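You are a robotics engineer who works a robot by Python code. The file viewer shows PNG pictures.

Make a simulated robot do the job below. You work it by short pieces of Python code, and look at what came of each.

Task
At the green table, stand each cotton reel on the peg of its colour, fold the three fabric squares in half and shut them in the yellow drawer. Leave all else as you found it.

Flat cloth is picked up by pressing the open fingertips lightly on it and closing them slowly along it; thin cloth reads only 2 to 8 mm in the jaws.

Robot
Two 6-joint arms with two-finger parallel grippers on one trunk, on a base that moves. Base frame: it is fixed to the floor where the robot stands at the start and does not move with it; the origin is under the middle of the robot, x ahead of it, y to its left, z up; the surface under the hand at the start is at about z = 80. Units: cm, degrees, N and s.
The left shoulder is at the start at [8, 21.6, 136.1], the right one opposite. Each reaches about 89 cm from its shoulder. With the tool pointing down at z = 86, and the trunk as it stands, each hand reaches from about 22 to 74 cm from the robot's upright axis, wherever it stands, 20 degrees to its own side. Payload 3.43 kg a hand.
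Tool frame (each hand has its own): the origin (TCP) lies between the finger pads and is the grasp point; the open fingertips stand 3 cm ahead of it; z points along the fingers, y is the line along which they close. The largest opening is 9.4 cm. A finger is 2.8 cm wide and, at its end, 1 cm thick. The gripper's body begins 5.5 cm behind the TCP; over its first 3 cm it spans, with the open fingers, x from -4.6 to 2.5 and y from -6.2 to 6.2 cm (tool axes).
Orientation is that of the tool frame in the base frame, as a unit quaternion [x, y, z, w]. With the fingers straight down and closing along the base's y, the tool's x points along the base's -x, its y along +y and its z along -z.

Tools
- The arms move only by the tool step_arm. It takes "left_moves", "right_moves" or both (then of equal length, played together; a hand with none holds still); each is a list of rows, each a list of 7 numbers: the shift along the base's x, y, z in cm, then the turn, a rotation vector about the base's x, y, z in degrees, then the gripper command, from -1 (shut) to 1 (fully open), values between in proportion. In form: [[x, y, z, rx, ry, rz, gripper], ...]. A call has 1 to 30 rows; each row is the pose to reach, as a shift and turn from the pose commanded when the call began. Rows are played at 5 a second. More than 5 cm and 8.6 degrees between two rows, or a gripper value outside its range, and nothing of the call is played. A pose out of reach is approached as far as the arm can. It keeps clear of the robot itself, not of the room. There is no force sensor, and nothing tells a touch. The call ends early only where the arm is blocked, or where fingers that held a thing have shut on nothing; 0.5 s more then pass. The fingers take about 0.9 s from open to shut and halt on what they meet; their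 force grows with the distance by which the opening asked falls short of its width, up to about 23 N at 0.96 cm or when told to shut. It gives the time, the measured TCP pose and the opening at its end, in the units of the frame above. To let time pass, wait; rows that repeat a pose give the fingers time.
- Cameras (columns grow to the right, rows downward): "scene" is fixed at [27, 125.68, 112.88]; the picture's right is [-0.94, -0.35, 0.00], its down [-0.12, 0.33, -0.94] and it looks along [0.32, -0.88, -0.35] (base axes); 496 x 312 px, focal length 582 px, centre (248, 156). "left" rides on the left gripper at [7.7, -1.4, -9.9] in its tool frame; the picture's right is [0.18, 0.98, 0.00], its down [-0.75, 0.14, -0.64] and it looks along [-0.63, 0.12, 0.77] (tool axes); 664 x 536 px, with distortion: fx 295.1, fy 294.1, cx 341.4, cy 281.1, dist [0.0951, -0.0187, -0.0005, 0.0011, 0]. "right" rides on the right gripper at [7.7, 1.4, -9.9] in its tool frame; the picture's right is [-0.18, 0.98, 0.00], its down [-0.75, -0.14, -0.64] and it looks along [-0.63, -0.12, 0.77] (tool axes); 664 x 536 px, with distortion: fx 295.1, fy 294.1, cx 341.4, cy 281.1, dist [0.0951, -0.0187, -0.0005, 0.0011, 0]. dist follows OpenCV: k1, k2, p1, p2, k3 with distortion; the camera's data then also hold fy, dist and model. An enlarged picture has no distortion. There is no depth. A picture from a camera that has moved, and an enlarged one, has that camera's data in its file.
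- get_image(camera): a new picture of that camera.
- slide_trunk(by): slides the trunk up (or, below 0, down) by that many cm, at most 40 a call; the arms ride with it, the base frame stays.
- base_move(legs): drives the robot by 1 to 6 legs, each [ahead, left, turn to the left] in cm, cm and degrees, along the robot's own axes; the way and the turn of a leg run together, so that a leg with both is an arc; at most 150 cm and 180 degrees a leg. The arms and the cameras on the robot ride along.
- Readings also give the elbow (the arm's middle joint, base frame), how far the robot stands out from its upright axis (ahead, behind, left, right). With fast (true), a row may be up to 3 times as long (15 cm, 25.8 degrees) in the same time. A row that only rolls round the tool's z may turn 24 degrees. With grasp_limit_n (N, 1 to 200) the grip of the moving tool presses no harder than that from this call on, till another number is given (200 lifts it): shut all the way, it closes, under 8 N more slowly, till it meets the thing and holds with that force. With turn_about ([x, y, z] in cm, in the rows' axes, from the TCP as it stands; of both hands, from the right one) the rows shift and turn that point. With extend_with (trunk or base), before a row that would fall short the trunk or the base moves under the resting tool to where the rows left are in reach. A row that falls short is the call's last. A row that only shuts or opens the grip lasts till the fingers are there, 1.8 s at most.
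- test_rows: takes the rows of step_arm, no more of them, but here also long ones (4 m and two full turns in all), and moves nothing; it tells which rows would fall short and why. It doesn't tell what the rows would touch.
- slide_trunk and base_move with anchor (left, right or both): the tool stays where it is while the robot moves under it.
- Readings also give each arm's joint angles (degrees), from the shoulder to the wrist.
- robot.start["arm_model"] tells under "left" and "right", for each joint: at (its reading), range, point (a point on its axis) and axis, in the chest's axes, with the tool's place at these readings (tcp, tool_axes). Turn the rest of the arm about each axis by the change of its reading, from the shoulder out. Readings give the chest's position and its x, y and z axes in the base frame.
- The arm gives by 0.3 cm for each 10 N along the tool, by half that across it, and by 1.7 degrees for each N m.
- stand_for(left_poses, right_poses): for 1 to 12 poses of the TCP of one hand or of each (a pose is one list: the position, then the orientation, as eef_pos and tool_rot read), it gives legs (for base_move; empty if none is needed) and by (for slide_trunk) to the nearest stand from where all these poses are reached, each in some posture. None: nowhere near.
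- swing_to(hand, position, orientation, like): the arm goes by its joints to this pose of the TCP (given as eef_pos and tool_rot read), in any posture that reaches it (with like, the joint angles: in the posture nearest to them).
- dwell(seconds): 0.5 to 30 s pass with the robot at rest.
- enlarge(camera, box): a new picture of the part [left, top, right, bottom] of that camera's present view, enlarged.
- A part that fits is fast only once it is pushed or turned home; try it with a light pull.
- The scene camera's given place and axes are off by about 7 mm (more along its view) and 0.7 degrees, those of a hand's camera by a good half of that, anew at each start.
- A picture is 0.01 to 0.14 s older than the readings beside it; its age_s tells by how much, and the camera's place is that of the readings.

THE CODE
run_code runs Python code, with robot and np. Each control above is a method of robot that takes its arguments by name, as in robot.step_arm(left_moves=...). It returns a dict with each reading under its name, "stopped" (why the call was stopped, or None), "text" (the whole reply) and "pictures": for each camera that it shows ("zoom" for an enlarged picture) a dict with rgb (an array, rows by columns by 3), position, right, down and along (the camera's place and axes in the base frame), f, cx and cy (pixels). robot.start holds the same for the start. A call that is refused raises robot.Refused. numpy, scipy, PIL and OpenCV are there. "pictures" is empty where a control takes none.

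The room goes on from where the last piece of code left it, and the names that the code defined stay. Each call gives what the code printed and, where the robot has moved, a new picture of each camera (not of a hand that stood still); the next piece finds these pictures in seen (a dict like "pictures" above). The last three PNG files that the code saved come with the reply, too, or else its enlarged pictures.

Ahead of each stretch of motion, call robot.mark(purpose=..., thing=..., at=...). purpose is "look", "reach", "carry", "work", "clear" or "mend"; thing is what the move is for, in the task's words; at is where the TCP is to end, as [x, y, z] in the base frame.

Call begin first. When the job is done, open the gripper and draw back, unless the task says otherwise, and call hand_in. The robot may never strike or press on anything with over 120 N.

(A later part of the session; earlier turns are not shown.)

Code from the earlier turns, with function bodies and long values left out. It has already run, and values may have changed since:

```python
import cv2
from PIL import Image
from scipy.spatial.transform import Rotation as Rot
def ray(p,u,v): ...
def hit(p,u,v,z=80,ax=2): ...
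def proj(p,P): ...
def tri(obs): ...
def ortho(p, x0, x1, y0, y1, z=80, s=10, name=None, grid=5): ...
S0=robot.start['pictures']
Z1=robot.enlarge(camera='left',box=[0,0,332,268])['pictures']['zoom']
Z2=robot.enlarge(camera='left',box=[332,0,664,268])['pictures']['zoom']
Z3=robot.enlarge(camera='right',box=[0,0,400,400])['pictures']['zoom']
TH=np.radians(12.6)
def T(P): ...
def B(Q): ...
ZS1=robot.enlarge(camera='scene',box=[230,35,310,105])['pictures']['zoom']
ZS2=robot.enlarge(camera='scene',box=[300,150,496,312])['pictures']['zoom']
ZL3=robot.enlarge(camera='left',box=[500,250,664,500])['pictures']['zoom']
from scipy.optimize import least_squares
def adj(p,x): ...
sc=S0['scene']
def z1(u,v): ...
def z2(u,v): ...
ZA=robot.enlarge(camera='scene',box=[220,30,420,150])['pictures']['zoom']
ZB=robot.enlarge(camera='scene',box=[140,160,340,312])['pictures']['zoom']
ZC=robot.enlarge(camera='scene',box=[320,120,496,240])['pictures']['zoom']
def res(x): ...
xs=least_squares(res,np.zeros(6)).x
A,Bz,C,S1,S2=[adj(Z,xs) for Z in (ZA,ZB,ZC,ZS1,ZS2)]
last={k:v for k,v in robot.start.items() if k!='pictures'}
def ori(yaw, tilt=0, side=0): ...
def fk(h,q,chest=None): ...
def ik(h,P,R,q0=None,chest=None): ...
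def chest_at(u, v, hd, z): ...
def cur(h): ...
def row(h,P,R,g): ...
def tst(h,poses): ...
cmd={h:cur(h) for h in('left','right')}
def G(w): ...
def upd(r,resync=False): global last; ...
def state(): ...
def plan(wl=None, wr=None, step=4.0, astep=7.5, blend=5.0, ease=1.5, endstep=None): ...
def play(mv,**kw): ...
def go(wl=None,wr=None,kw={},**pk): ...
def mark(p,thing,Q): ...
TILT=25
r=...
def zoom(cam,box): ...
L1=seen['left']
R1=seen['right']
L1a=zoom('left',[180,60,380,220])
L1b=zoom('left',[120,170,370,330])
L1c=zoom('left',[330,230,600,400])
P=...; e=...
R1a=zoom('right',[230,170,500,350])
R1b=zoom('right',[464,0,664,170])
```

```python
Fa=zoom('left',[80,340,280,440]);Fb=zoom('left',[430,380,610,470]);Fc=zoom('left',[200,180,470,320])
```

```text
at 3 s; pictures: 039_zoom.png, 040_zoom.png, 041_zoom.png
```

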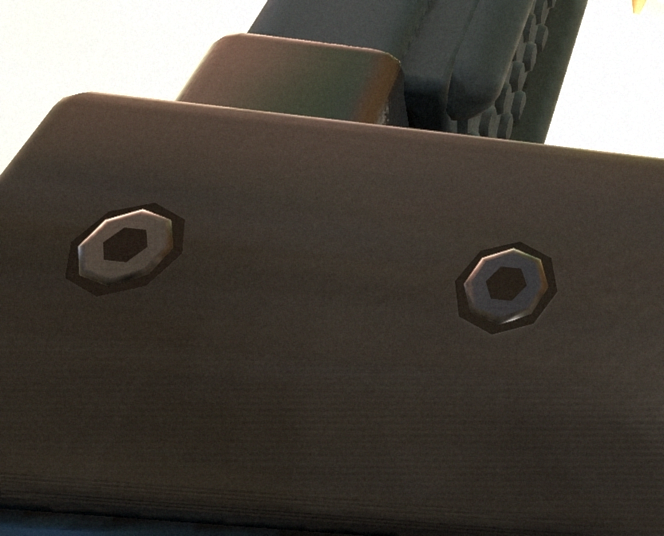

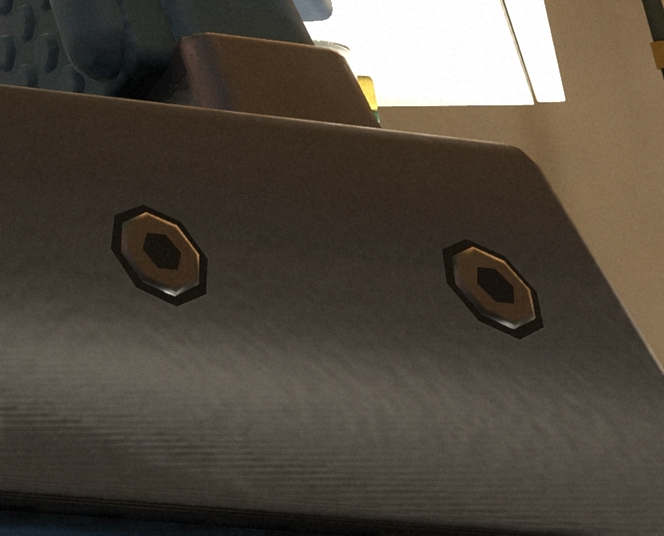

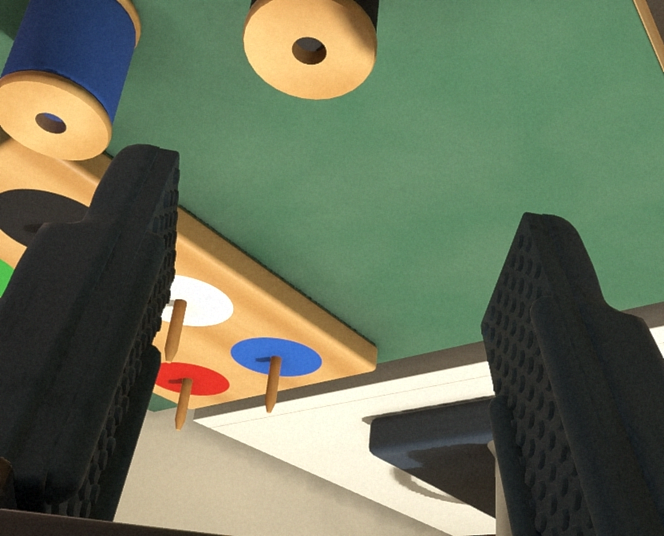

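```python
st=robot.start
def tcp0(h): return np.array(st[h+'_eef_pos']),Rot.from_quat(st[h+'_tool_rot'])
for p in (S0['left'],Z1,Z2,ZL3): p['tcp']=tcp0('left');p['cam']='left'
for p in (S0['right'],Z3): p['tcp']=tcp0('right');p['cam']='right'
for p in (L1,L1a,L1b,L1c,Fa,Fb,Fc): p['tcp']=cur('left');p['cam']='left'
for p in (R1,R1a,R1b): p['tcp']=cur('right');p['cam']='right'
for p in (sc,ZA,ZB,ZC,ZS1,ZS2): p['cam']='scene'
def zoom(cam,box):
    p=robot.enlarge(camera=cam,box=box)['pictures']['zoom'];p['cam']=cam
    if cam!='scene': p['tcp']=cur(cam)
    return p
def pic(cam):
    p=dict(seen[cam]);p['cam']=cam
    if cam!='scene': p['tcp']=cur(cam)
    return p
CAL={'left':np.zeros(6),'right':np.zeros(6),'scene':xs.copy()}
def cal(p,x=None):
    x=CAL[p['cam']] if x is None else x
    if p['cam']=='scene': return adj(p,x)
    R=p['tcp'][1];return adj(p,np.r_[R.apply(x[:3]),R.apply(x[3:])])
def intool(p,u,v,val,ax):
    o,d=ray(p,u,v);t,R=p['tcp'];o=R.inv().apply(o-t);d=R.inv().apply(d);return o+d*(val-o[ax])/d[ax]
print([intool(p,u,v,2.5,0) for p,u,v in((Fa,125,245),(Fa,506,283),(Fb,162,252),(Fb,495,285))])
print([intool(p,u,v,3,2) for p,u,v in((Fc,179,151),(Fc,525,212))])
Image.fromarray(R1a['rgb']).save('a.png');Image.fromarray(R1b['rgb']).save('b.png')
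L1d=zoom('left',[60,0,340,220]);Image.fromarray(L1d['rgb']).save('c.png')
```

```text
[array([ 2.5 , -4.21, -7.19]), array([ 2.5 , -2.38, -7.2 ]), array([ 2.5 ,  2.07, -7.24]), array([ 2.5 ,  3.9 , -7.24])]
[array([ 1.07, -3.43,  3.  ]), array([1.04, 3.41, 3.  ])]
at 3 s; pictures: a.png, b.png, c.png
```

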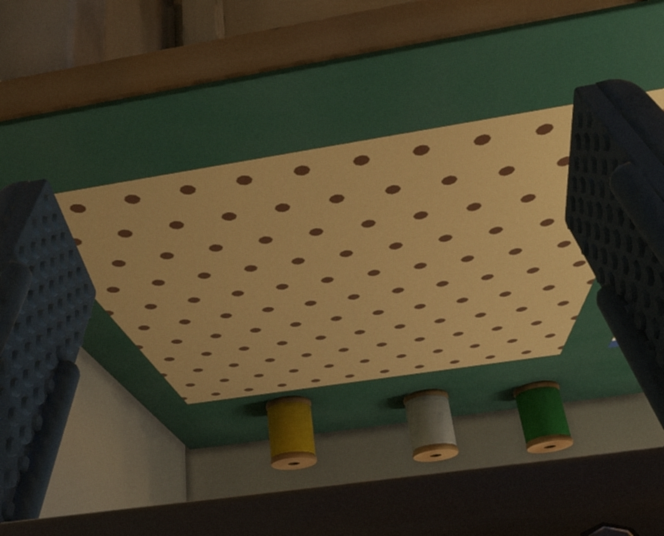

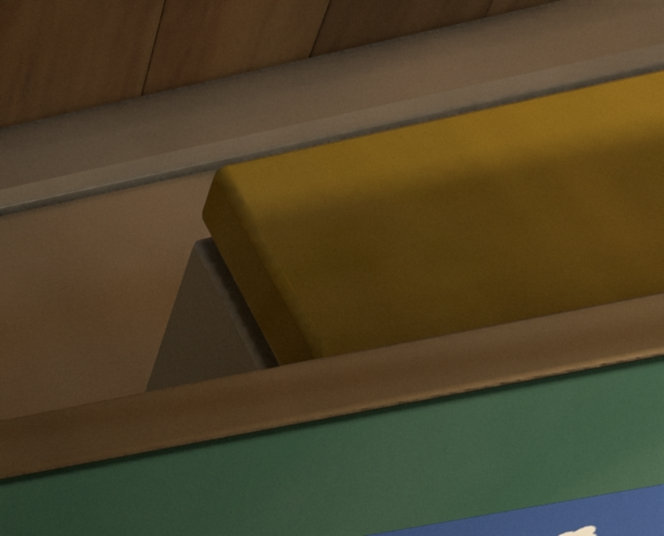

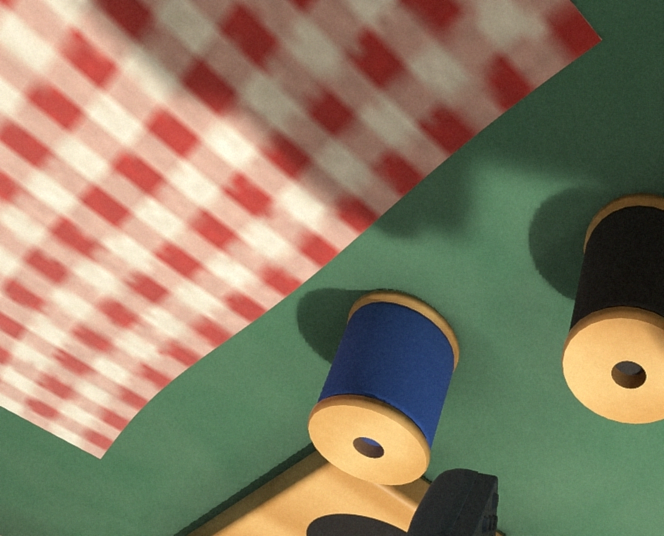

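```python
OBS=[]  # (name, picture, u, v)
def ob(n,*a):
    for p,u,v in a: OBS.append((n,p,u,v))
ob('r_blue',(L1a,131,428),(ZL3,561,364));ob('r_black',(L1a,481,330),(ZC,310,167))
ob('r_yellow',(R1a,293,464),(ZS1,270,66));ob('r_white',(R1a,435,455),(ZS1,206,100));ob('r_green',(R1a,549,446),(ZS1,159,132));ob('r_red',(ZS1,206,185))
ob('t_green',(L1b,141,336),(ZB,218,41));ob('t_blue',(L1b,499,425),(ZB,312,171));ob('t_red',(L1b,399,444),(ZB,165,159));ob('t_white',(Fc,170,361));ob('t_black',(ZB,338,50),(ZL3,580,497));ob('t_yellow',(ZB,194,94))
ob('g_NL',(Z2,628,460),(L1d,602,40));ob('g_FL',(L1d,102,459),(ZB,248,58))
ob('c_dNL',(Z3,302,133),(ZA,427,157));ob('c_dFL',(Z3,492,453),(R1a,561,354),(ZS1,286,225));ob('c_dFR',(R1a,187,404),(ZS1,323,121))
ob('c_bNR',(Z3,358,102),(ZA,437,168));ob('c_bFR',(Z3,528,440),(ZS1,280,241))
ob('b_green',(L1b,163,270),(ZB,218,91));ob('b_blue',(L1b,506,367),(ZB,312,231))
SYM=[((Fa,125,245),(Fb,495,285)),((Fa,506,283),(Fb,162,252)),((Fc,179,151),(Fc,525,212))]
PT={}
def BA(verbose=True):
    names=sorted({o[0] for o in OBS});H0={'r':84.4,'t':84.9,'c':80.1,'b':81.7};hk=list(H0)
    X0=[]
    for n in names:
        if n in PT: X0.append(PT[n]);continue
        o=[x for x in OBS if x[0]==n]
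        X0.append(T(hit(cal(o[0][1]),o[0][2],o[0][3],H0.get(n[0],80.3))))
    S0_=[]
    for a,b in SYM:
        P=intool(*a,2.5,0) if a[2]>200 and a[0] is not Fc else intool(*a,3,2);S0_.append(P)
    x0=np.r_[CAL['left'],CAL['right'],CAL['scene'],[H0[k] for k in hk],np.ravel(X0),np.ravel(S0_)]
    def f(x,det=False):
        c={'left':x[:6],'right':x[6:12],'scene':x[12:18]};H=dict(zip(hk,x[18:22]));P=x[22:22+3*len(names)].reshape(-1,3);Sy=x[22+3*len(names):].reshape(-1,3)
        r=[];cache={}
        def cp(p):
            if id(p) not in cache: cache[id(p)]=cal(p,c[p['cam']])
            return cache[id(p)]
        for n,p,u,v in OBS:
            Q=B(P[names.index(n)]);d=np.linalg.norm(Q-p['position'])
            sg=1.0+p['f']*(0.04/d+0.0005) if p['cam']!='scene' else 1.5
            e=(proj(cp(p),Q)[0]-(u,v))/sg;r+=list(e)
            if det and np.abs(e).max()>1.5: print('  res',n,p['cam'],u,v,e)
        for (a,b),s in zip(SYM,Sy):
            for (p,u,v),sg in((a,1),(b,-1)):
                t,R=p['tcp'];r+=list((proj(cp(p),t+R.apply(s*[1,sg,1]))[0]-(u,v))/2.5)
        r+=[(Sy[2][2]-3)/.15,(Sy[0][0]-Sy[1][0])/.03,(Sy[0][0]-2.5)/.5]
        for i,n in enumerate(names):
            if n[0] in H: r.append((P[i][2]-H[n[0]])/(0.03 if n[0]!='c' else .06))
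        for k,sp,sr in(('left',.25,.3),('right',.25,.3),('scene',.6,.5)): r+=list(c[k][:3]/sp)+list(c[k][3:]/sr)
        return np.array(r)
    s=least_squares(f,x0,loss='soft_l1',f_scale=2);x=s.x;f(x,verbose)
    CAL.update(left=x[:6],right=x[6:12],scene=x[12:18])
    for i,n in enumerate(names): PT[n]=x[22+3*i:25+3*i]
    if verbose:
        print('cost',s.cost,CAL,dict(zip(hk,x[18:22].round(2))),x[22+3*len(names):])
        for n in names: print(n,PT[n])
BA()
```

```text
res c_dNL scene 427 157 [1.54 0.61]
  res c_bNR scene 437 168 [-1.98 -0.39]
cost 13.172704522085397 {'left': array([-0.22,  0.12,  0.46,  0.33,  0.02, -0.1 ]), 'right': array([ 0.02, -0.23,  0.05,  0.09, -0.15,  0.14]), 'scene': array([-0.35, -0.04,  0.18,  0.42,  0.68,  0.55])} {'r': np.float64(84.86), 't': np.float64(85.26), 'c': np.float64(80.57), 'b': np.float64(82.12)} [ 2.13 -4.17 -6.67  2.13 -2.29 -6.67  1.08 -3.3   3.01]
b_blue [57.78 68.72 82.12]
b_green [64.79 54.7  82.11]
c_bFR [64.23 -5.49 80.58]
c_bNR [39.29 -5.48 80.56]
c_dFL [64.26 -8.6  80.59]
c_dFR [ 64.39 -33.78  80.52]
c_dNL [39.42 -8.56 80.58]
g_FL [64.24 46.6  80.55]
g_NL [39.27 46.96 80.51]
r_black [41.32 51.14 84.85]
r_blue [49.01 49.38 84.86]
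r_green [70.74 -9.33 84.86]
r_red [67.11  1.19 84.86]
r_white [ 69.38 -17.36  84.86]
r_yellow [ 66.98 -27.14  84.86]
t_black [57.82 54.77 85.26]
t_blue [57.82 68.68 85.26]
t_green [64.75 54.71 85.26]
t_red [64.75 68.65 85.27]
t_white [57.7  61.68 85.26]
t_yellow [64.77 61.66 85.26]
at 3 s; pictures: none, as the robot has not moved
```

```python
def fwd(yaw): return np.array([np.cos(np.radians(yaw)),np.sin(np.radians(yaw)),0])
g=PT['r_black']*[1,1,0]+[0,0,84.4]-0.5*fwd(45)
mark('reach','black cotton reel',g)
r=go([(g+[0,0,4]-0.8*fwd(45),ori(45,TILT),None),(g,ori(45,TILT),None)],step=3)
state()
```

```text
left T [40.97 50.77 84.43] w 6.19 off cmd [ 0.01 -0.01  0.03] 0.38 q [61.2, -2.7, 0.0, 105.3, 1.5, -77.8, -3.9]
right T [ 28.02 -21.97  92.02] w 9.41 off cmd [0.02 0.03 0.02] 0.3 q [-15.5, -29.5, 0.0, 140.6, -1.2, -86.3, 2.8]
t 4.2 chest T [  0.01  -0.   136.04] stopped None
at 4 s; pictures: scene, left
```

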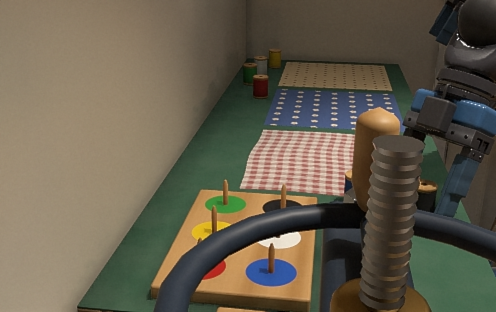

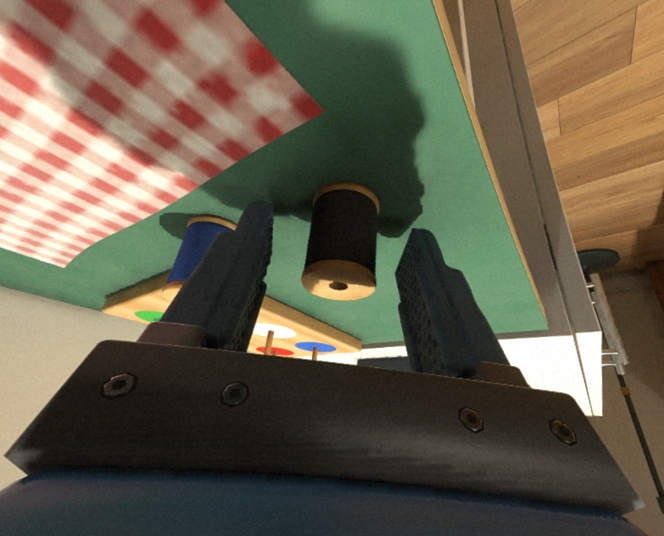

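```python
L2=pic('left');L2a=zoom('left',[240,170,440,330]);L2b=zoom('left',[40,80,340,330]);L2c=zoom('left',[440,260,620,400])
```

```text
at 4 s; pictures: 046_zoom.png, 047_zoom.png, 048_zoom.png
```

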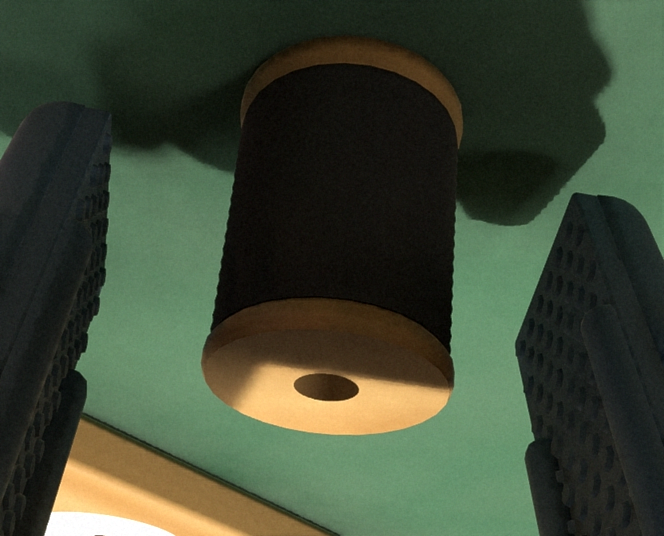

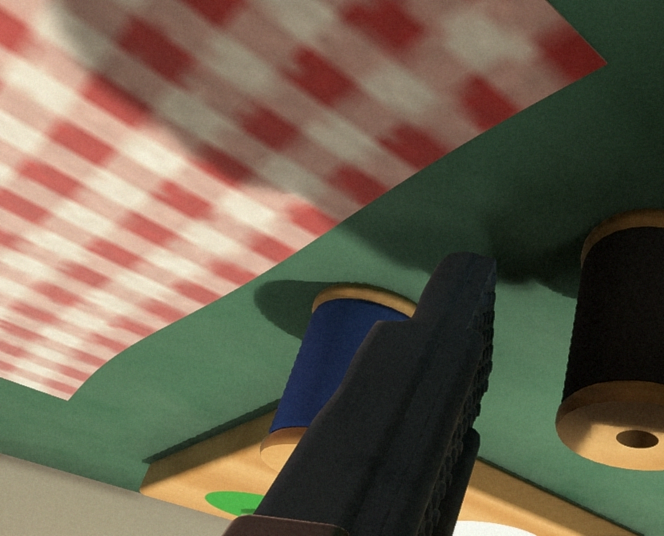

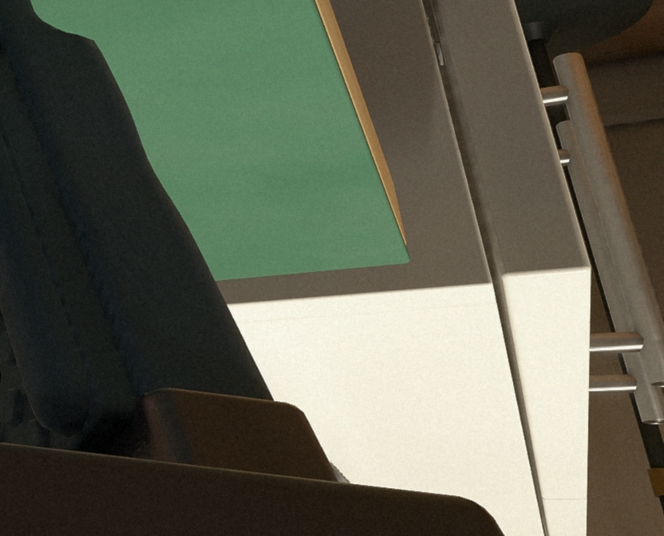

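```python
ob('r_black',(L2a,326,387));ob('g_NL',(L2b,607,64));ob('g_FL',(L2b,68,400))
ob('x_tabNL',(L2c,409,263),(L1c,447,116));ob('x_cab',(L2c,492,283),(L1c,500,134));ob('x_boardFR',(L2b,139,493),(L1b,27,246),(ZB,169,61))
BA()
def totool(h,Q): p,R=cur(h);return R.inv().apply(B(Q)-p)
print('reel top in tool',totool('left',PT['r_black']))
def circ(c,r,n=60): a=np.linspace(0,2*np.pi,n);return np.c_[c[0]+r*np.cos(a),c[1]+r*np.sin(a),np.full(n,c[2])]
def overlay(p,curves,name):
    im=np.ascontiguousarray(p['rgb']).copy();q=cal(p)
    for c in curves:
        uv=proj(q,B(c))
        if len(uv)==1: cv2.drawMarker(im,tuple(int(round(a)) for a in uv[0]),(255,0,255),0,8,1)
        else: cv2.polylines(im,[(uv*16).astype(np.int32)],False,(0,255,255),1,cv2.LINE_AA,4)
    Image.fromarray(im).save(name)
c=PT['r_black']
overlay(L2a,[circ(c,1.6),circ(c,.42),circ(c-[0,0,4.4],1.6)],'a.png');overlay(L1a,[circ(c,1.6),circ(c,.42),circ(c-[0,0,4.4],1.6)],'b.png')
```

```text
res c_dNL scene 427 157 [1.69 0.52]
  res c_bNR scene 437 168 [-1.81 -0.46]
cost 14.69151827328858 {'left': array([-0.29,  0.13,  0.5 ,  0.35,  0.21, -0.09]), 'right': array([ 0.  , -0.22,  0.11,  0.09, -0.07,  0.15]), 'scene': array([-0.32,  0.06,  0.1 ,  0.44,  0.66,  0.53])} {'r': np.float64(84.74), 't': np.float64(85.14), 'c': np.float64(80.44), 'b': np.float64(81.99)} [ 2.09 -4.16 -6.62  2.08 -2.29 -6.62  1.08 -3.28  3.02]
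b_blue [57.83 68.76 81.99]
b_green [64.85 54.72 81.99]
c_bFR [64.27 -5.49 80.46]
c_bNR [39.29 -5.48 80.43]
c_dFL [64.29 -8.59 80.47]
c_dFR [ 64.42 -33.79  80.39]
c_dNL [39.41 -8.57 80.45]
g_FL [64.31 46.58 80.41]
g_NL [39.3  46.98 80.41]
r_black [41.36 51.21 84.73]
r_blue [49.12 49.43 84.74]
r_green [70.78 -9.33 84.74]
r_red [67.14  1.19 84.74]
r_white [ 69.41 -17.36  84.74]
r_yellow [ 67.01 -27.14  84.74]
t_black [57.88 54.78 85.14]
t_blue [57.87 68.72 85.14]
t_green [64.81 54.74 85.14]
t_red [64.81 68.69 85.14]
t_white [57.75 61.73 85.14]
t_yellow [64.83 61.68 85.14]
x_boardFR [68.63 50.84 81.87]
x_cab [33.78 77.49 80.23]
x_tabNL [35.35 74.46 80.44]
reel top in tool [-0.65  0.04 -0.03]
at 4 s; pictures: a.png, b.png
```

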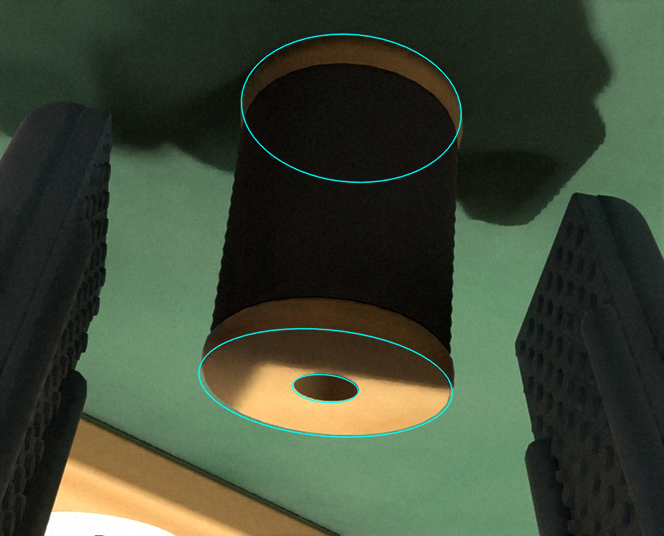

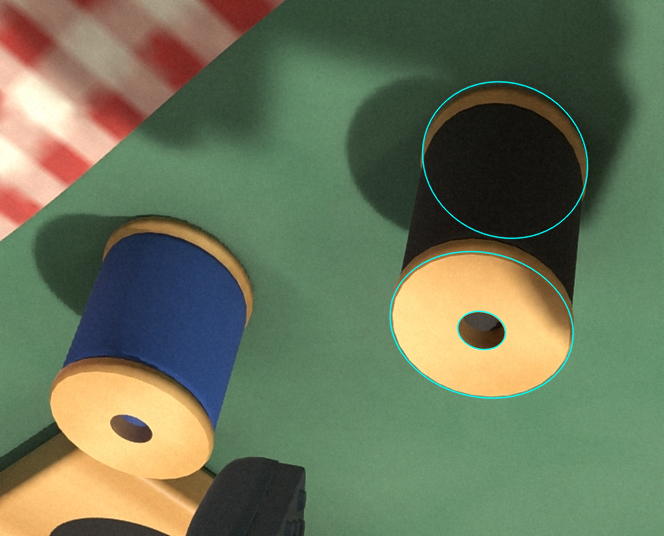

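```python
HR=4.35
def close(h,lim=None,g=-1.):
    kw={} if lim is None else {'grasp_limit_n':lim}
    return play({h+'_moves':[[0,0,0,0,0,0,g]]},**kw)
inhand=totool('left',PT['r_black']);inhand[1]=0
r=close('left',12);print(last['left_width'])
def tcp_for(top,R,inh): return np.array(top)-T(R.apply(inh))
Rp=ori(40,TILT);pre=tcp_for(PT['t_black']+[0,0,2.0+HR],Rp,inhand)
mark('carry','black cotton reel',pre)
p=T(cmd['left'][0])
r=go([(p*[1,1,0]+[0,0,pre[2]+.5],ori(45,TILT),None),(pre,Rp,None)],blend=3.5)
state()
```

```text
3.14
left T [57.43 54.37 91.2 ] w 3.14 off cmd [-0.   -0.04  0.01] 0.1 q [50.2, 21.8, 0.0, 85.6, -1.0, -82.4, 2.2]
right T [ 28.01 -21.97  92.02] w 9.41 off cmd [0.01 0.03 0.02] 0.3 q [-15.5, -29.5, 0.0, 140.6, -1.2, -86.3, 2.8]
t 8.2 chest T [  0.     0.   136.04] stopped None
at 8 s; pictures: scene, left
```

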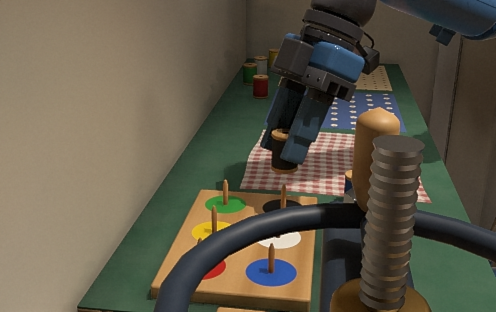

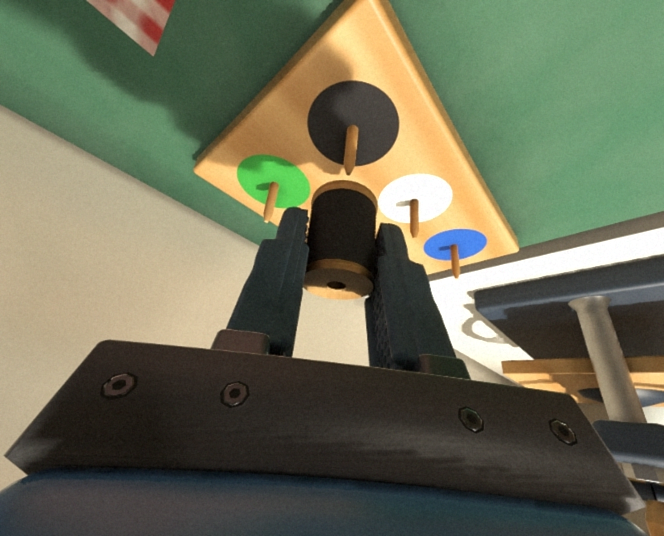

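```python
L3=pic('left');L3a=zoom('left',[240,170,440,330]);L3b=zoom('left',[180,70,530,290]);S3=zoom('scene',[220,115,350,225])
```

```text
at 8 s; pictures: 053_zoom.png, 054_zoom.png, 055_zoom.png
```

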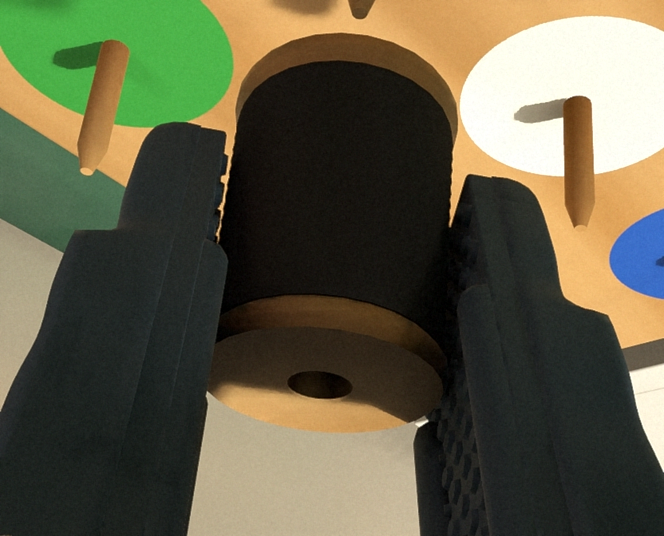

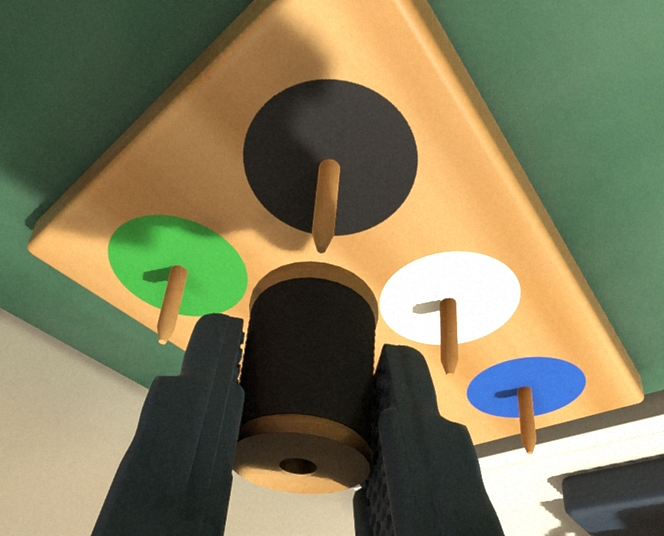

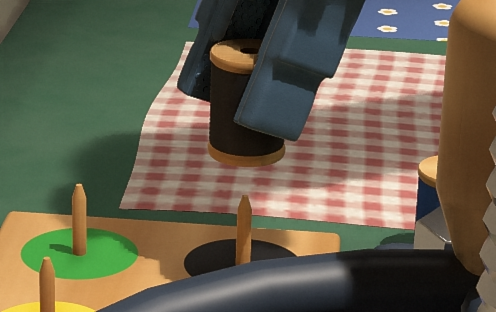

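```python
ob('t_black',(L3b,322,250),(S3,245,195));ob('t_green',(L3a,87,172),(S3,79,184));ob('t_white',(L3a,580,229));ob('t_blue',(L3b,530,451));ob('t_yellow',(S3,46,258))
ob('g_FL',(L3,155,56),(S3,119,208));ob('x_boardFR',(L3b,27,247))
BA()
def heldtop(p,u,v,ztool_plane_z):
    return T(hit(cal(p),u,v,ztool_plane_z))
ztop=last['left_eef_pos'][2]+(PT['r_black'][2]-84.43)
top=heldtop(L3a,320,385,ztop);print('held top',top,'peg',PT['t_black'],'tool',totool('left',top))
overlay(L3a,[circ(top,1.6),circ(top,.42),circ(top-[0,0,HR],1.6)],'a.png')
overlay(S3,[circ(top,1.6),circ(top-[0,0,HR],1.6),PT['t_black'][None]],'b.png')
```

```text
res c_dNL scene 427 157 [1.73 0.52]
  res c_bNR scene 437 168 [-1.77 -0.46]
cost 15.912882047120126 {'left': array([-0.3 ,  0.13,  0.5 ,  0.35,  0.21, -0.09]), 'right': array([-0.01, -0.2 ,  0.12,  0.09, -0.07,  0.14]), 'scene': array([-0.35,  0.03,  0.08,  0.44,  0.65,  0.55])} {'r': np.float64(84.73), 't': np.float64(85.14), 'c': np.float64(80.43), 'b': np.float64(81.99)} [ 2.08 -4.16 -6.62  2.07 -2.29 -6.62  1.07 -3.28  3.02]
b_blue [57.82 68.75 81.99]
b_green [64.84 54.72 81.98]
c_bFR [64.28 -5.47 80.45]
c_bNR [39.31 -5.47 80.43]
c_dFL [64.31 -8.57 80.46]
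c_dFR [ 64.45 -33.76  80.39]
c_dNL [39.43 -8.55 80.44]
g_FL [64.35 46.6  80.4 ]
g_NL [39.31 46.99 80.39]
r_black [41.36 51.21 84.72]
r_blue [49.13 49.43 84.74]
r_green [70.8  -9.3  84.73]
r_red [67.16  1.22 84.73]
r_white [ 69.43 -17.33  84.73]
r_yellow [ 67.03 -27.11  84.73]
t_black [57.86 54.75 85.14]
t_blue [57.84 68.7  85.14]
t_green [64.81 54.74 85.15]
t_red [64.8  68.68 85.14]
t_white [57.87 61.78 85.14]
t_yellow [64.81 61.72 85.14]
x_boardFR [68.61 50.83 81.86]
x_cab [33.79 77.49 80.23]
x_tabNL [35.36 74.46 80.44]
held top [57.86 54.67 91.49] peg [57.86 54.75 85.14] tool [-0.59 -0.05 -0.05]
at 8 s; pictures: a.png, b.png
```

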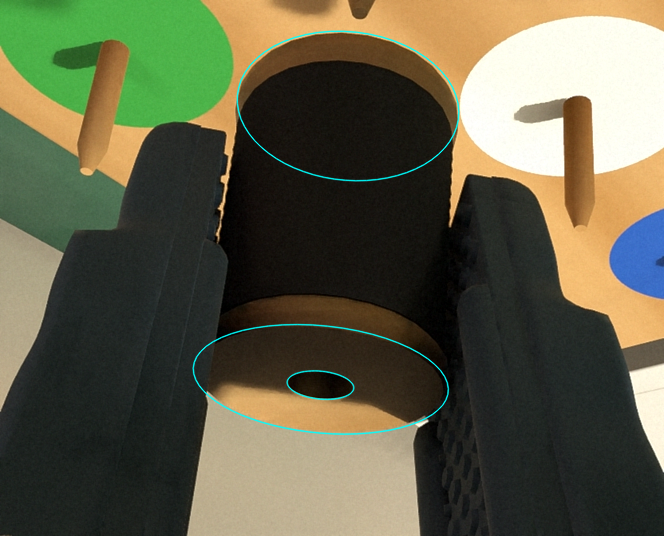

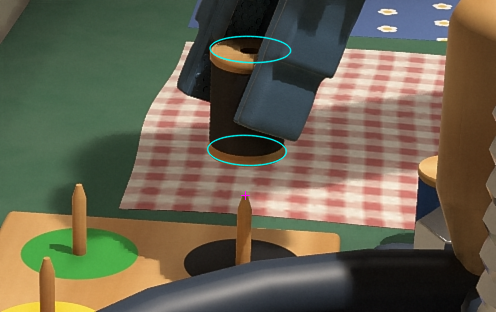

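```python
def seat(name,top,lift_extra=0):
    p=T(cmd['left'][0]);R=cmd['left'][1];peg=PT['t_'+name]
    d=peg-top;d[2]=82.0+HR+.05-top[2]
    mark('carry',name+' cotton reel',p+d)
    go([(p+[d[0],d[1],-1.0],R,None),(p+d,R,None)],step=1.3,blend=.5,ease=1.0)
    state()
seat('black',top)
```

```text
left T [57.42 54.49 86.04] w 3.14 off cmd [-0.01 -0.01 -0.05] 0.1 q [50.3, 21.0, 0.0, 77.6, -1.0, -73.7, 2.3]
right T [ 28.02 -21.96  92.02] w 9.41 off cmd [0.02 0.04 0.02] 0.3 q [-15.5, -29.5, 0.0, 140.6, -1.2, -86.3, 2.8]
t 9.7 chest T [  0.02   0.01 136.04] stopped None
at 10 s; pictures: scene, left
```

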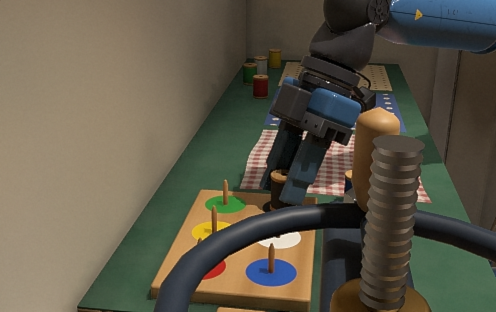

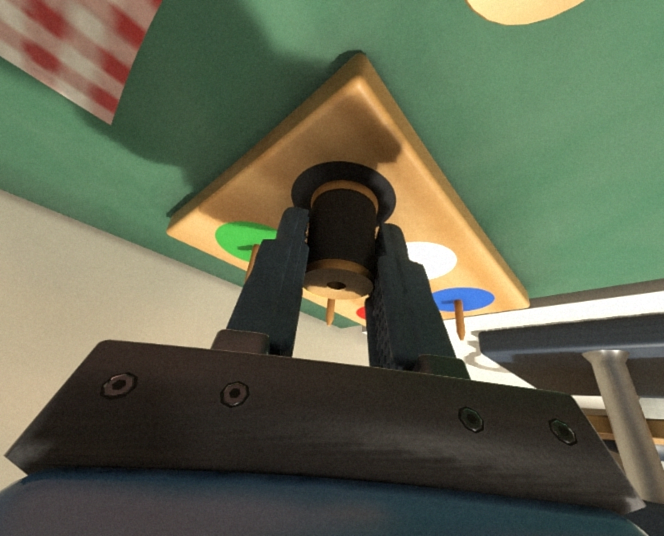

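```python
def release(h,w): return play({h+'_moves':[[0,0,0,0,0,0,G(w)]]})
p=T(cmd['left'][0])
mark('clear','black cotton reel',p+[0,0,4]-3*fwd(40));release('left',5.4)
g=PT['r_blue']*[1,1,0]+[0,0,84.45]-0.5*fwd(40)
mark('reach','blue cotton reel',g)
go([(p+[0,0,4]-2*fwd(40),ori(40,TILT),None),(g+[0,0,5.2],ori(40,TILT),None),(g,ori(40,TILT),None)],step=3,blend=2.5)
state();print(totool('left',PT['r_blue']))
L4a=zoom('left',[240,170,440,330]);overlay(L4a,[circ(PT['r_blue'],1.6),circ(PT['r_blue'],.42)],'a.png')
```

```text
left T [48.77 49.07 84.45] w 5.45 off cmd [ 0.02 -0.04  0.  ] 0.06 q [51.9, 4.3, 0.0, 97.5, -0.3, -76.8, 0.7]
right T [ 28.02 -21.96  92.02] w 9.41 off cmd [0.02 0.04 0.02] 0.3 q [-15.5, -29.5, 0.0, 140.6, -1.2, -86.3, 2.8]
t 12.4 chest T [  0.01   0.01 136.04] stopped None
[-0.58  0.04 -0.04]
at 12 s; pictures: scene, left, a.png
```

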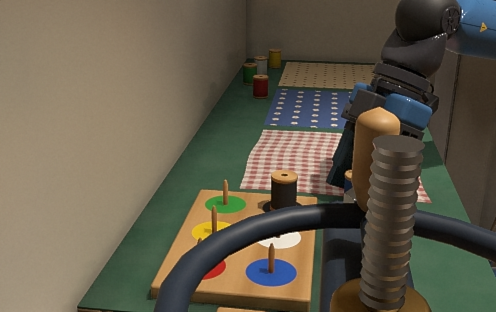

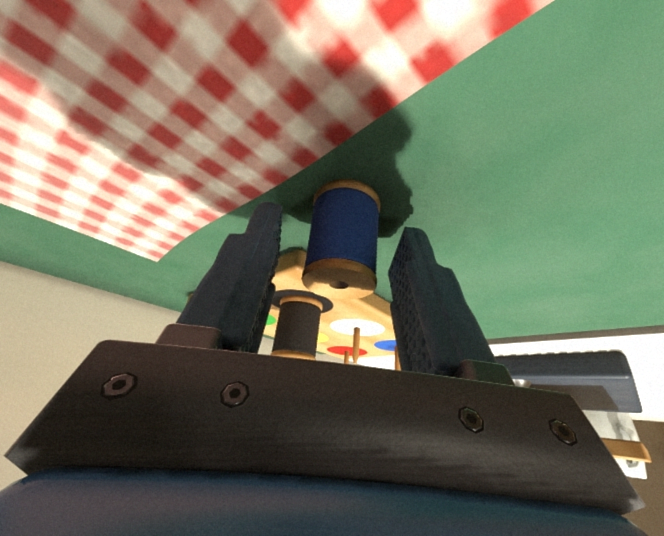

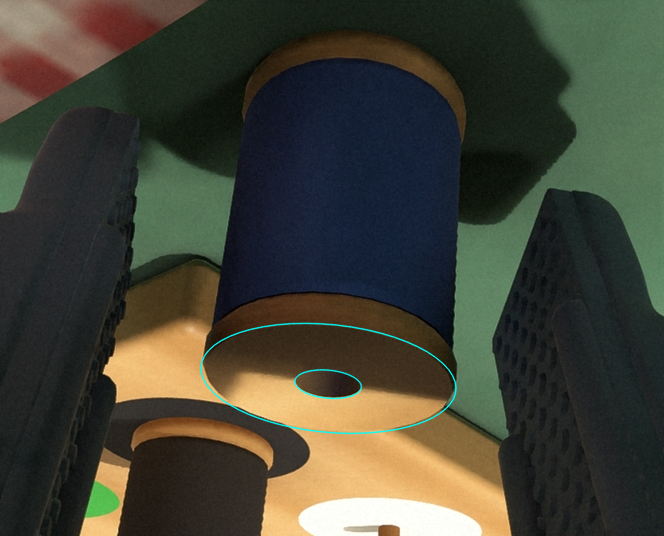

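```python
def carry_to_peg(name,top0,yaw,vias=(),tilt=None,step=4.0):
    global inhand,dz_top
    tilt=TILT if tilt is None else tilt
    inhand=totool('left',top0);inhand[1]=-0.05
    dz_top=top0[2]-last['left_eef_pos'][2]
    close('left');print('width',last['left_width']);assert 2.8<last['left_width']<3.4
    Rp=ori(yaw,tilt);pre=tcp_for(PT['t_'+name]+[0,0,2.0+HR],Rp,inhand)
    mark('carry',name+' cotton reel',pre)
    p=T(cmd['left'][0])
    go([(p*[1,1,0]+[0,0,pre[2]+.8],cmd['left'][1],None)]+list(vias)+[(pre,Rp,None)],blend=[3.5]+[12]*len(vias),step=step)
    state()
    global La,Lb
    Lb=zoom('left',[270,90,430,220]);La=zoom('left',[240,170,440,330])
    p,R=cur('left');top=T(p+R.apply(inhand));peg=PT['t_'+name]
    overlay(La,[circ(top,.42),circ(top-[0,0,HR],1.6)],'a.png');overlay(Lb,[peg[None],circ(peg*[1,1,0]+[0,0,82],2.7)],'b.png')
    print('top',top,'peg',peg,proj(cal(La),B(top)),proj(cal(Lb),B(peg)))
    return top
top=carry_to_peg('blue',PT['r_blue'],47)
```

```text
width 3.1
left T [57.46 68.37 91.27] w 3.1 off cmd [-0.    0.01  0.07] 0.29 q [60.2, 39.7, 0.0, 55.9, 0.4, -70.8, -0.8]
right T [ 28.02 -21.96  92.01] w 9.41 off cmd [0.02 0.04 0.01] 0.3 q [-15.5, -29.5, 0.0, 140.6, -1.2, -86.3, 2.8]
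t 16.3 chest T [  0.02   0.01 136.04] stopped None
top [57.84 68.71 91.55] peg [57.84 68.7  85.14] [[319.91 383.38]] [[322.81 329.29]]
at 16 s; pictures: scene, left, a.png, b.png
```

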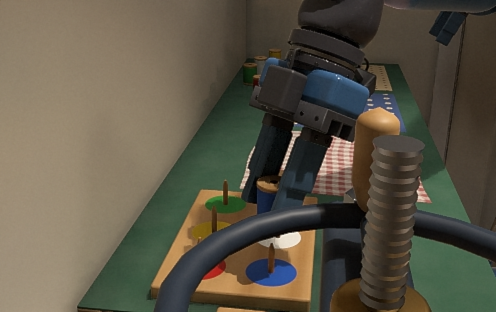

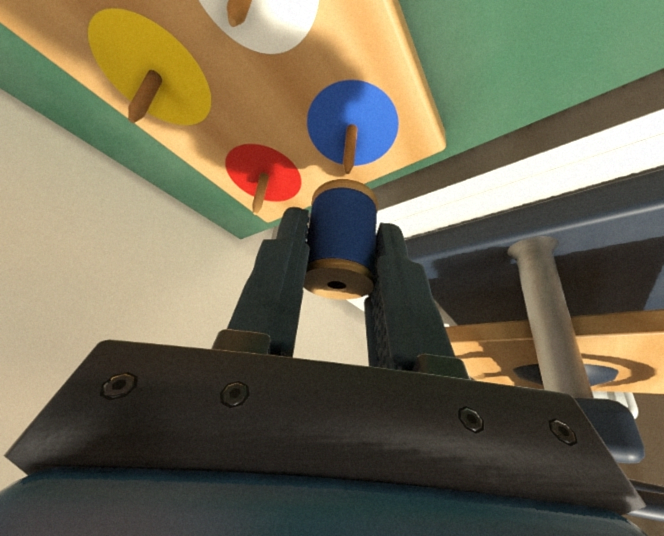

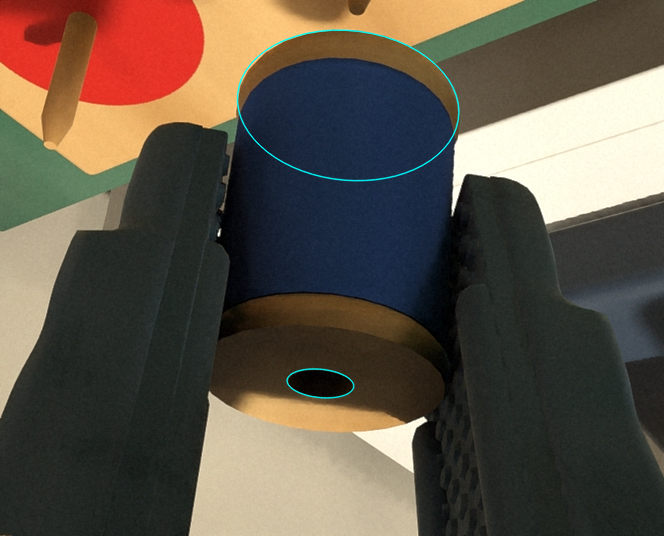

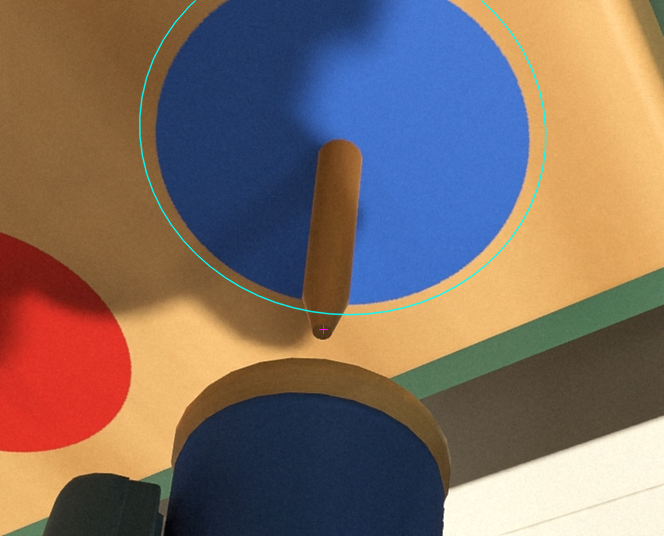

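```python
seat('blue',top)
La=zoom('left',[240,130,440,330]);Image.fromarray(La['rgb']).save('a.png')
p=T(cmd['left'][0])
mark('clear','blue cotton reel',p+[0,0,5]-2*fwd(47));release('left',5.6)
g=PT['r_red']*[1,1,0]+[0,0,84.45]-0.5*fwd(-20)
pre=g+[0,0,6.5]-1.5*fwd(-20)
mark('reach','red cotton reel',pre)
go([(p+[0,0,6]-1.5*fwd(47),ori(47,TILT),None),((57,35,92.5),ori(15,TILT),None),(pre-[9,0,0],ori(-20,TILT),None)],blend=[3,12],step=4.5)
state()
```

```text
left T [57.45 68.32 86.03] w 3.1 off cmd [-0.01 -0.03 -0.02] 0.29 q [60.2, 41.1, 0.0, 43.9, 0.4, -60.2, -0.9]
right T [ 28.02 -21.96  92.02] w 9.41 off cmd [0.02 0.04 0.02] 0.3 q [-15.5, -29.5, 0.0, 140.6, -1.2, -86.3, 2.8]
t 17.7 chest T [  0.02   0.02 136.04] stopped None
left T [56.24  1.84 90.95] w 5.59 off cmd [-0.04 -0.06  0.  ] 0.26 q [-9.6, 6.4, 0.0, 106.8, -0.9, -88.0, 2.0]
right T [ 28.02 -21.96  92.02] w 9.41 off cmd [0.02 0.04 0.02] 0.3 q [-15.5, -29.5, 0.0, 140.6, -1.2, -86.3, 2.8]
t 22.5 chest T [  0.01   0.01 136.04] stopped None
at 23 s; pictures: scene, left, a.png
```

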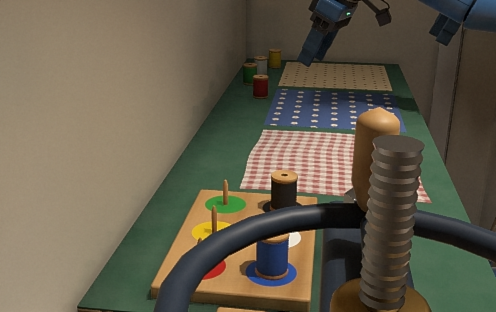

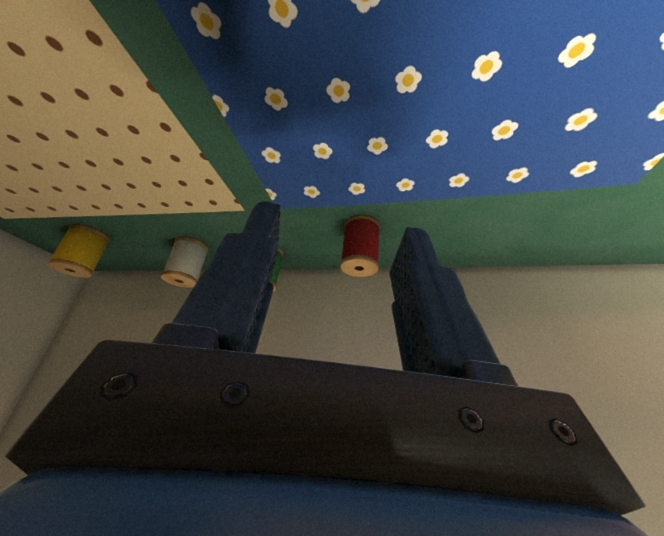

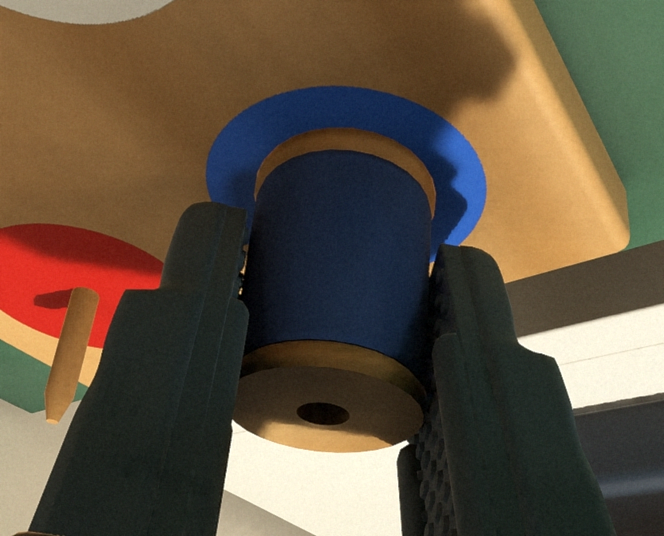

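```python
L5=pic('left');L5a=zoom('left',[30,190,230,310]);L5b=zoom('left',[220,170,420,300]);L5c=zoom('left',[544,130,664,290])
```

```text
at 23 s; pictures: 077_zoom.png, 078_zoom.png, 079_zoom.png
```

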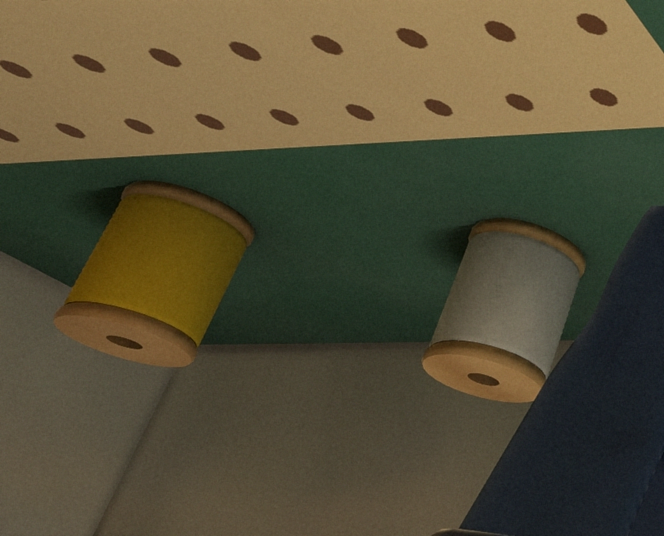

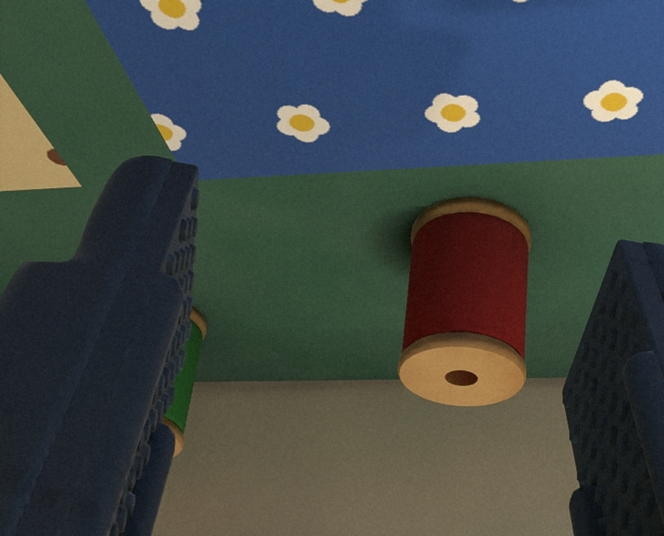

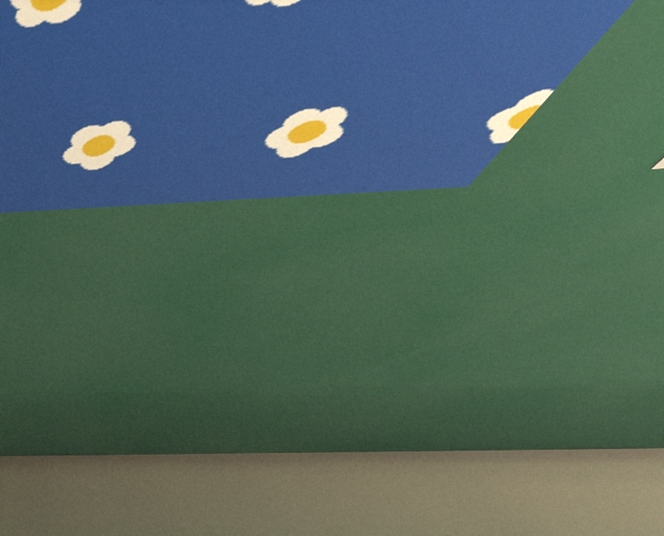

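```python
ob('r_yellow',(L5a,124,342));ob('r_white',(L5a,483,379));ob('r_red',(L5b,461,378));ob('c_dFL',(L5b,81,187));ob('c_bFL',(L5c,470,187),(ZA,109,242));ob('g_FR',(L5c,651,169),(ZA,106,255))
BA()
print('back edge',T(hit(cal(L5b),300,381,80.4)),T(hit(cal(L5c),300,453,80.4)),T(hit(cal(L5a),300,344,80.4)))
def base_to(u,v,hd,**kw):
    c=np.array(last['chest position']);Rc=np.array(last['chest axes']).T
    h0=np.degrees(np.arctan2(Rc[1,0],Rc[0,0]));turn=np.degrees(TH)+hd-h0
    d=B([u,v,0])-c*[1,1,0];d=(Rc.T@d)[:2]
    a=np.radians(turn)
    if abs(a)>1e-3:
        M=np.array([[np.sin(a),np.cos(a)-1],[1-np.cos(a),np.sin(a)]])/a;d=np.linalg.solve(M,d)
    leg=[round(float(d[0]),2),round(float(d[1]),2),round(float(turn),2)];print('leg',leg)
    r=robot.base_move(legs=[leg],**kw);upd(r,True);print(r['text']);return r
mark('reach','red cotton reel',pre)
r=base_to(9,0,-12.6);state()
```

```text
res c_dNL scene 427 157 [1.78 0.5 ]
  res c_bNR scene 437 168 [-1.78 -0.51]
cost 17.604001010571437 {'left': array([-0.3 ,  0.13,  0.44,  0.36,  0.19, -0.09]), 'right': array([-0.08, -0.5 ,  0.08,  0.22, -0.07,  0.25]), 'scene': array([-0.4 ,  0.02,  0.08,  0.39,  0.6 ,  0.57])} {'r': np.float64(84.78), 't': np.float64(85.2), 'c': np.float64(80.47), 'b': np.float64(82.05)} [ 2.07 -4.16 -6.67  2.07 -2.29 -6.67  1.04 -3.3   3.01]
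b_blue [57.81 68.74 82.05]
b_green [64.83 54.7  82.05]
c_bFL [64.34 18.86 80.47]
c_bFR [64.32 -5.87 80.48]
c_bNR [39.28 -5.83 80.46]
c_dFL [64.35 -9.06 80.49]
c_dFR [ 64.5  -34.23  80.43]
c_dNL [39.4  -8.92 80.47]
g_FL [64.34 46.58 80.47]
g_FR [64.18 21.74 80.42]
g_NL [39.3  46.97 80.46]
r_black [41.35 51.2  84.77]
r_blue [49.13 49.43 84.79]
r_green [70.86 -9.75 84.78]
r_red [67.21  0.83 84.78]
r_white [ 69.49 -17.78  84.78]
r_yellow [ 67.1  -27.52  84.78]
t_black [57.84 54.73 85.2 ]
t_blue [57.83 68.68 85.2 ]
t_green [64.79 54.72 85.21]
t_red [64.78 68.67 85.2 ]
t_white [57.85 61.76 85.2 ]
t_yellow [64.79 61.7  85.2 ]
x_boardFR [68.6  50.81 81.93]
x_cab [33.78 77.47 80.28]
x_tabNL [35.35 74.44 80.49]
back edge [75.38 -6.25 80.4 ] [75.38 20.75 80.4 ] [ 75.4  -31.59  80.4 ]
leg [8.77, 1.95, 0.0]
time_s: 24.5
left_eef_pos: [63.63, 16.18, 90.93]
left_tool_rot: [0.061, 0.974, -0.015, 0.218]
left_width: 5.59
left_joint angles: [-9.5, 6.4, 0.0, 106.8, -0.8, -88.0, 1.9]
left_elbow: [24.7, 22.3, 100.4]
right_eef_pos: [41.33, -13.29, 92.01]
right_tool_rot: [-0.107, 0.971, 0.024, 0.214]
right_width: 9.41
right_joint angles: [-15.6, -29.6, 0.0, 140.6, -1.3, -86.1, 2.9]
right_elbow: [3.0, -23.6, 102.7]
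trunk travel left (down, up): [-69.2, 14.8]
robot x, y, heading: [9.07, 1.79, 0.1]
stands out: [58.0, 38.0, 33.0, 33.0]
chest position: [9.21, 1.94, 136.04]
chest axes: [[1.0, 0.0025, -0.0006], [-0.0025, 1.0, 0.0], [0.0006, 0.0, 1.0]]
left T [65.63  1.91 90.93] w 5.59 off cmd [0. 0. 0.] 0.0 q [-9.5, 6.4, 0.0, 106.8, -0.8, -88.0, 1.9]
right T [ 37.44 -21.99  92.01] w 9.41 off cmd [0. 0. 0.] 0.0 q [-15.6, -29.6, 0.0, 140.6, -1.3, -86.1, 2.9]
t 24.5 chest T [  9.41  -0.12 136.04] stopped None
at 24 s; pictures: scene, right, left
```

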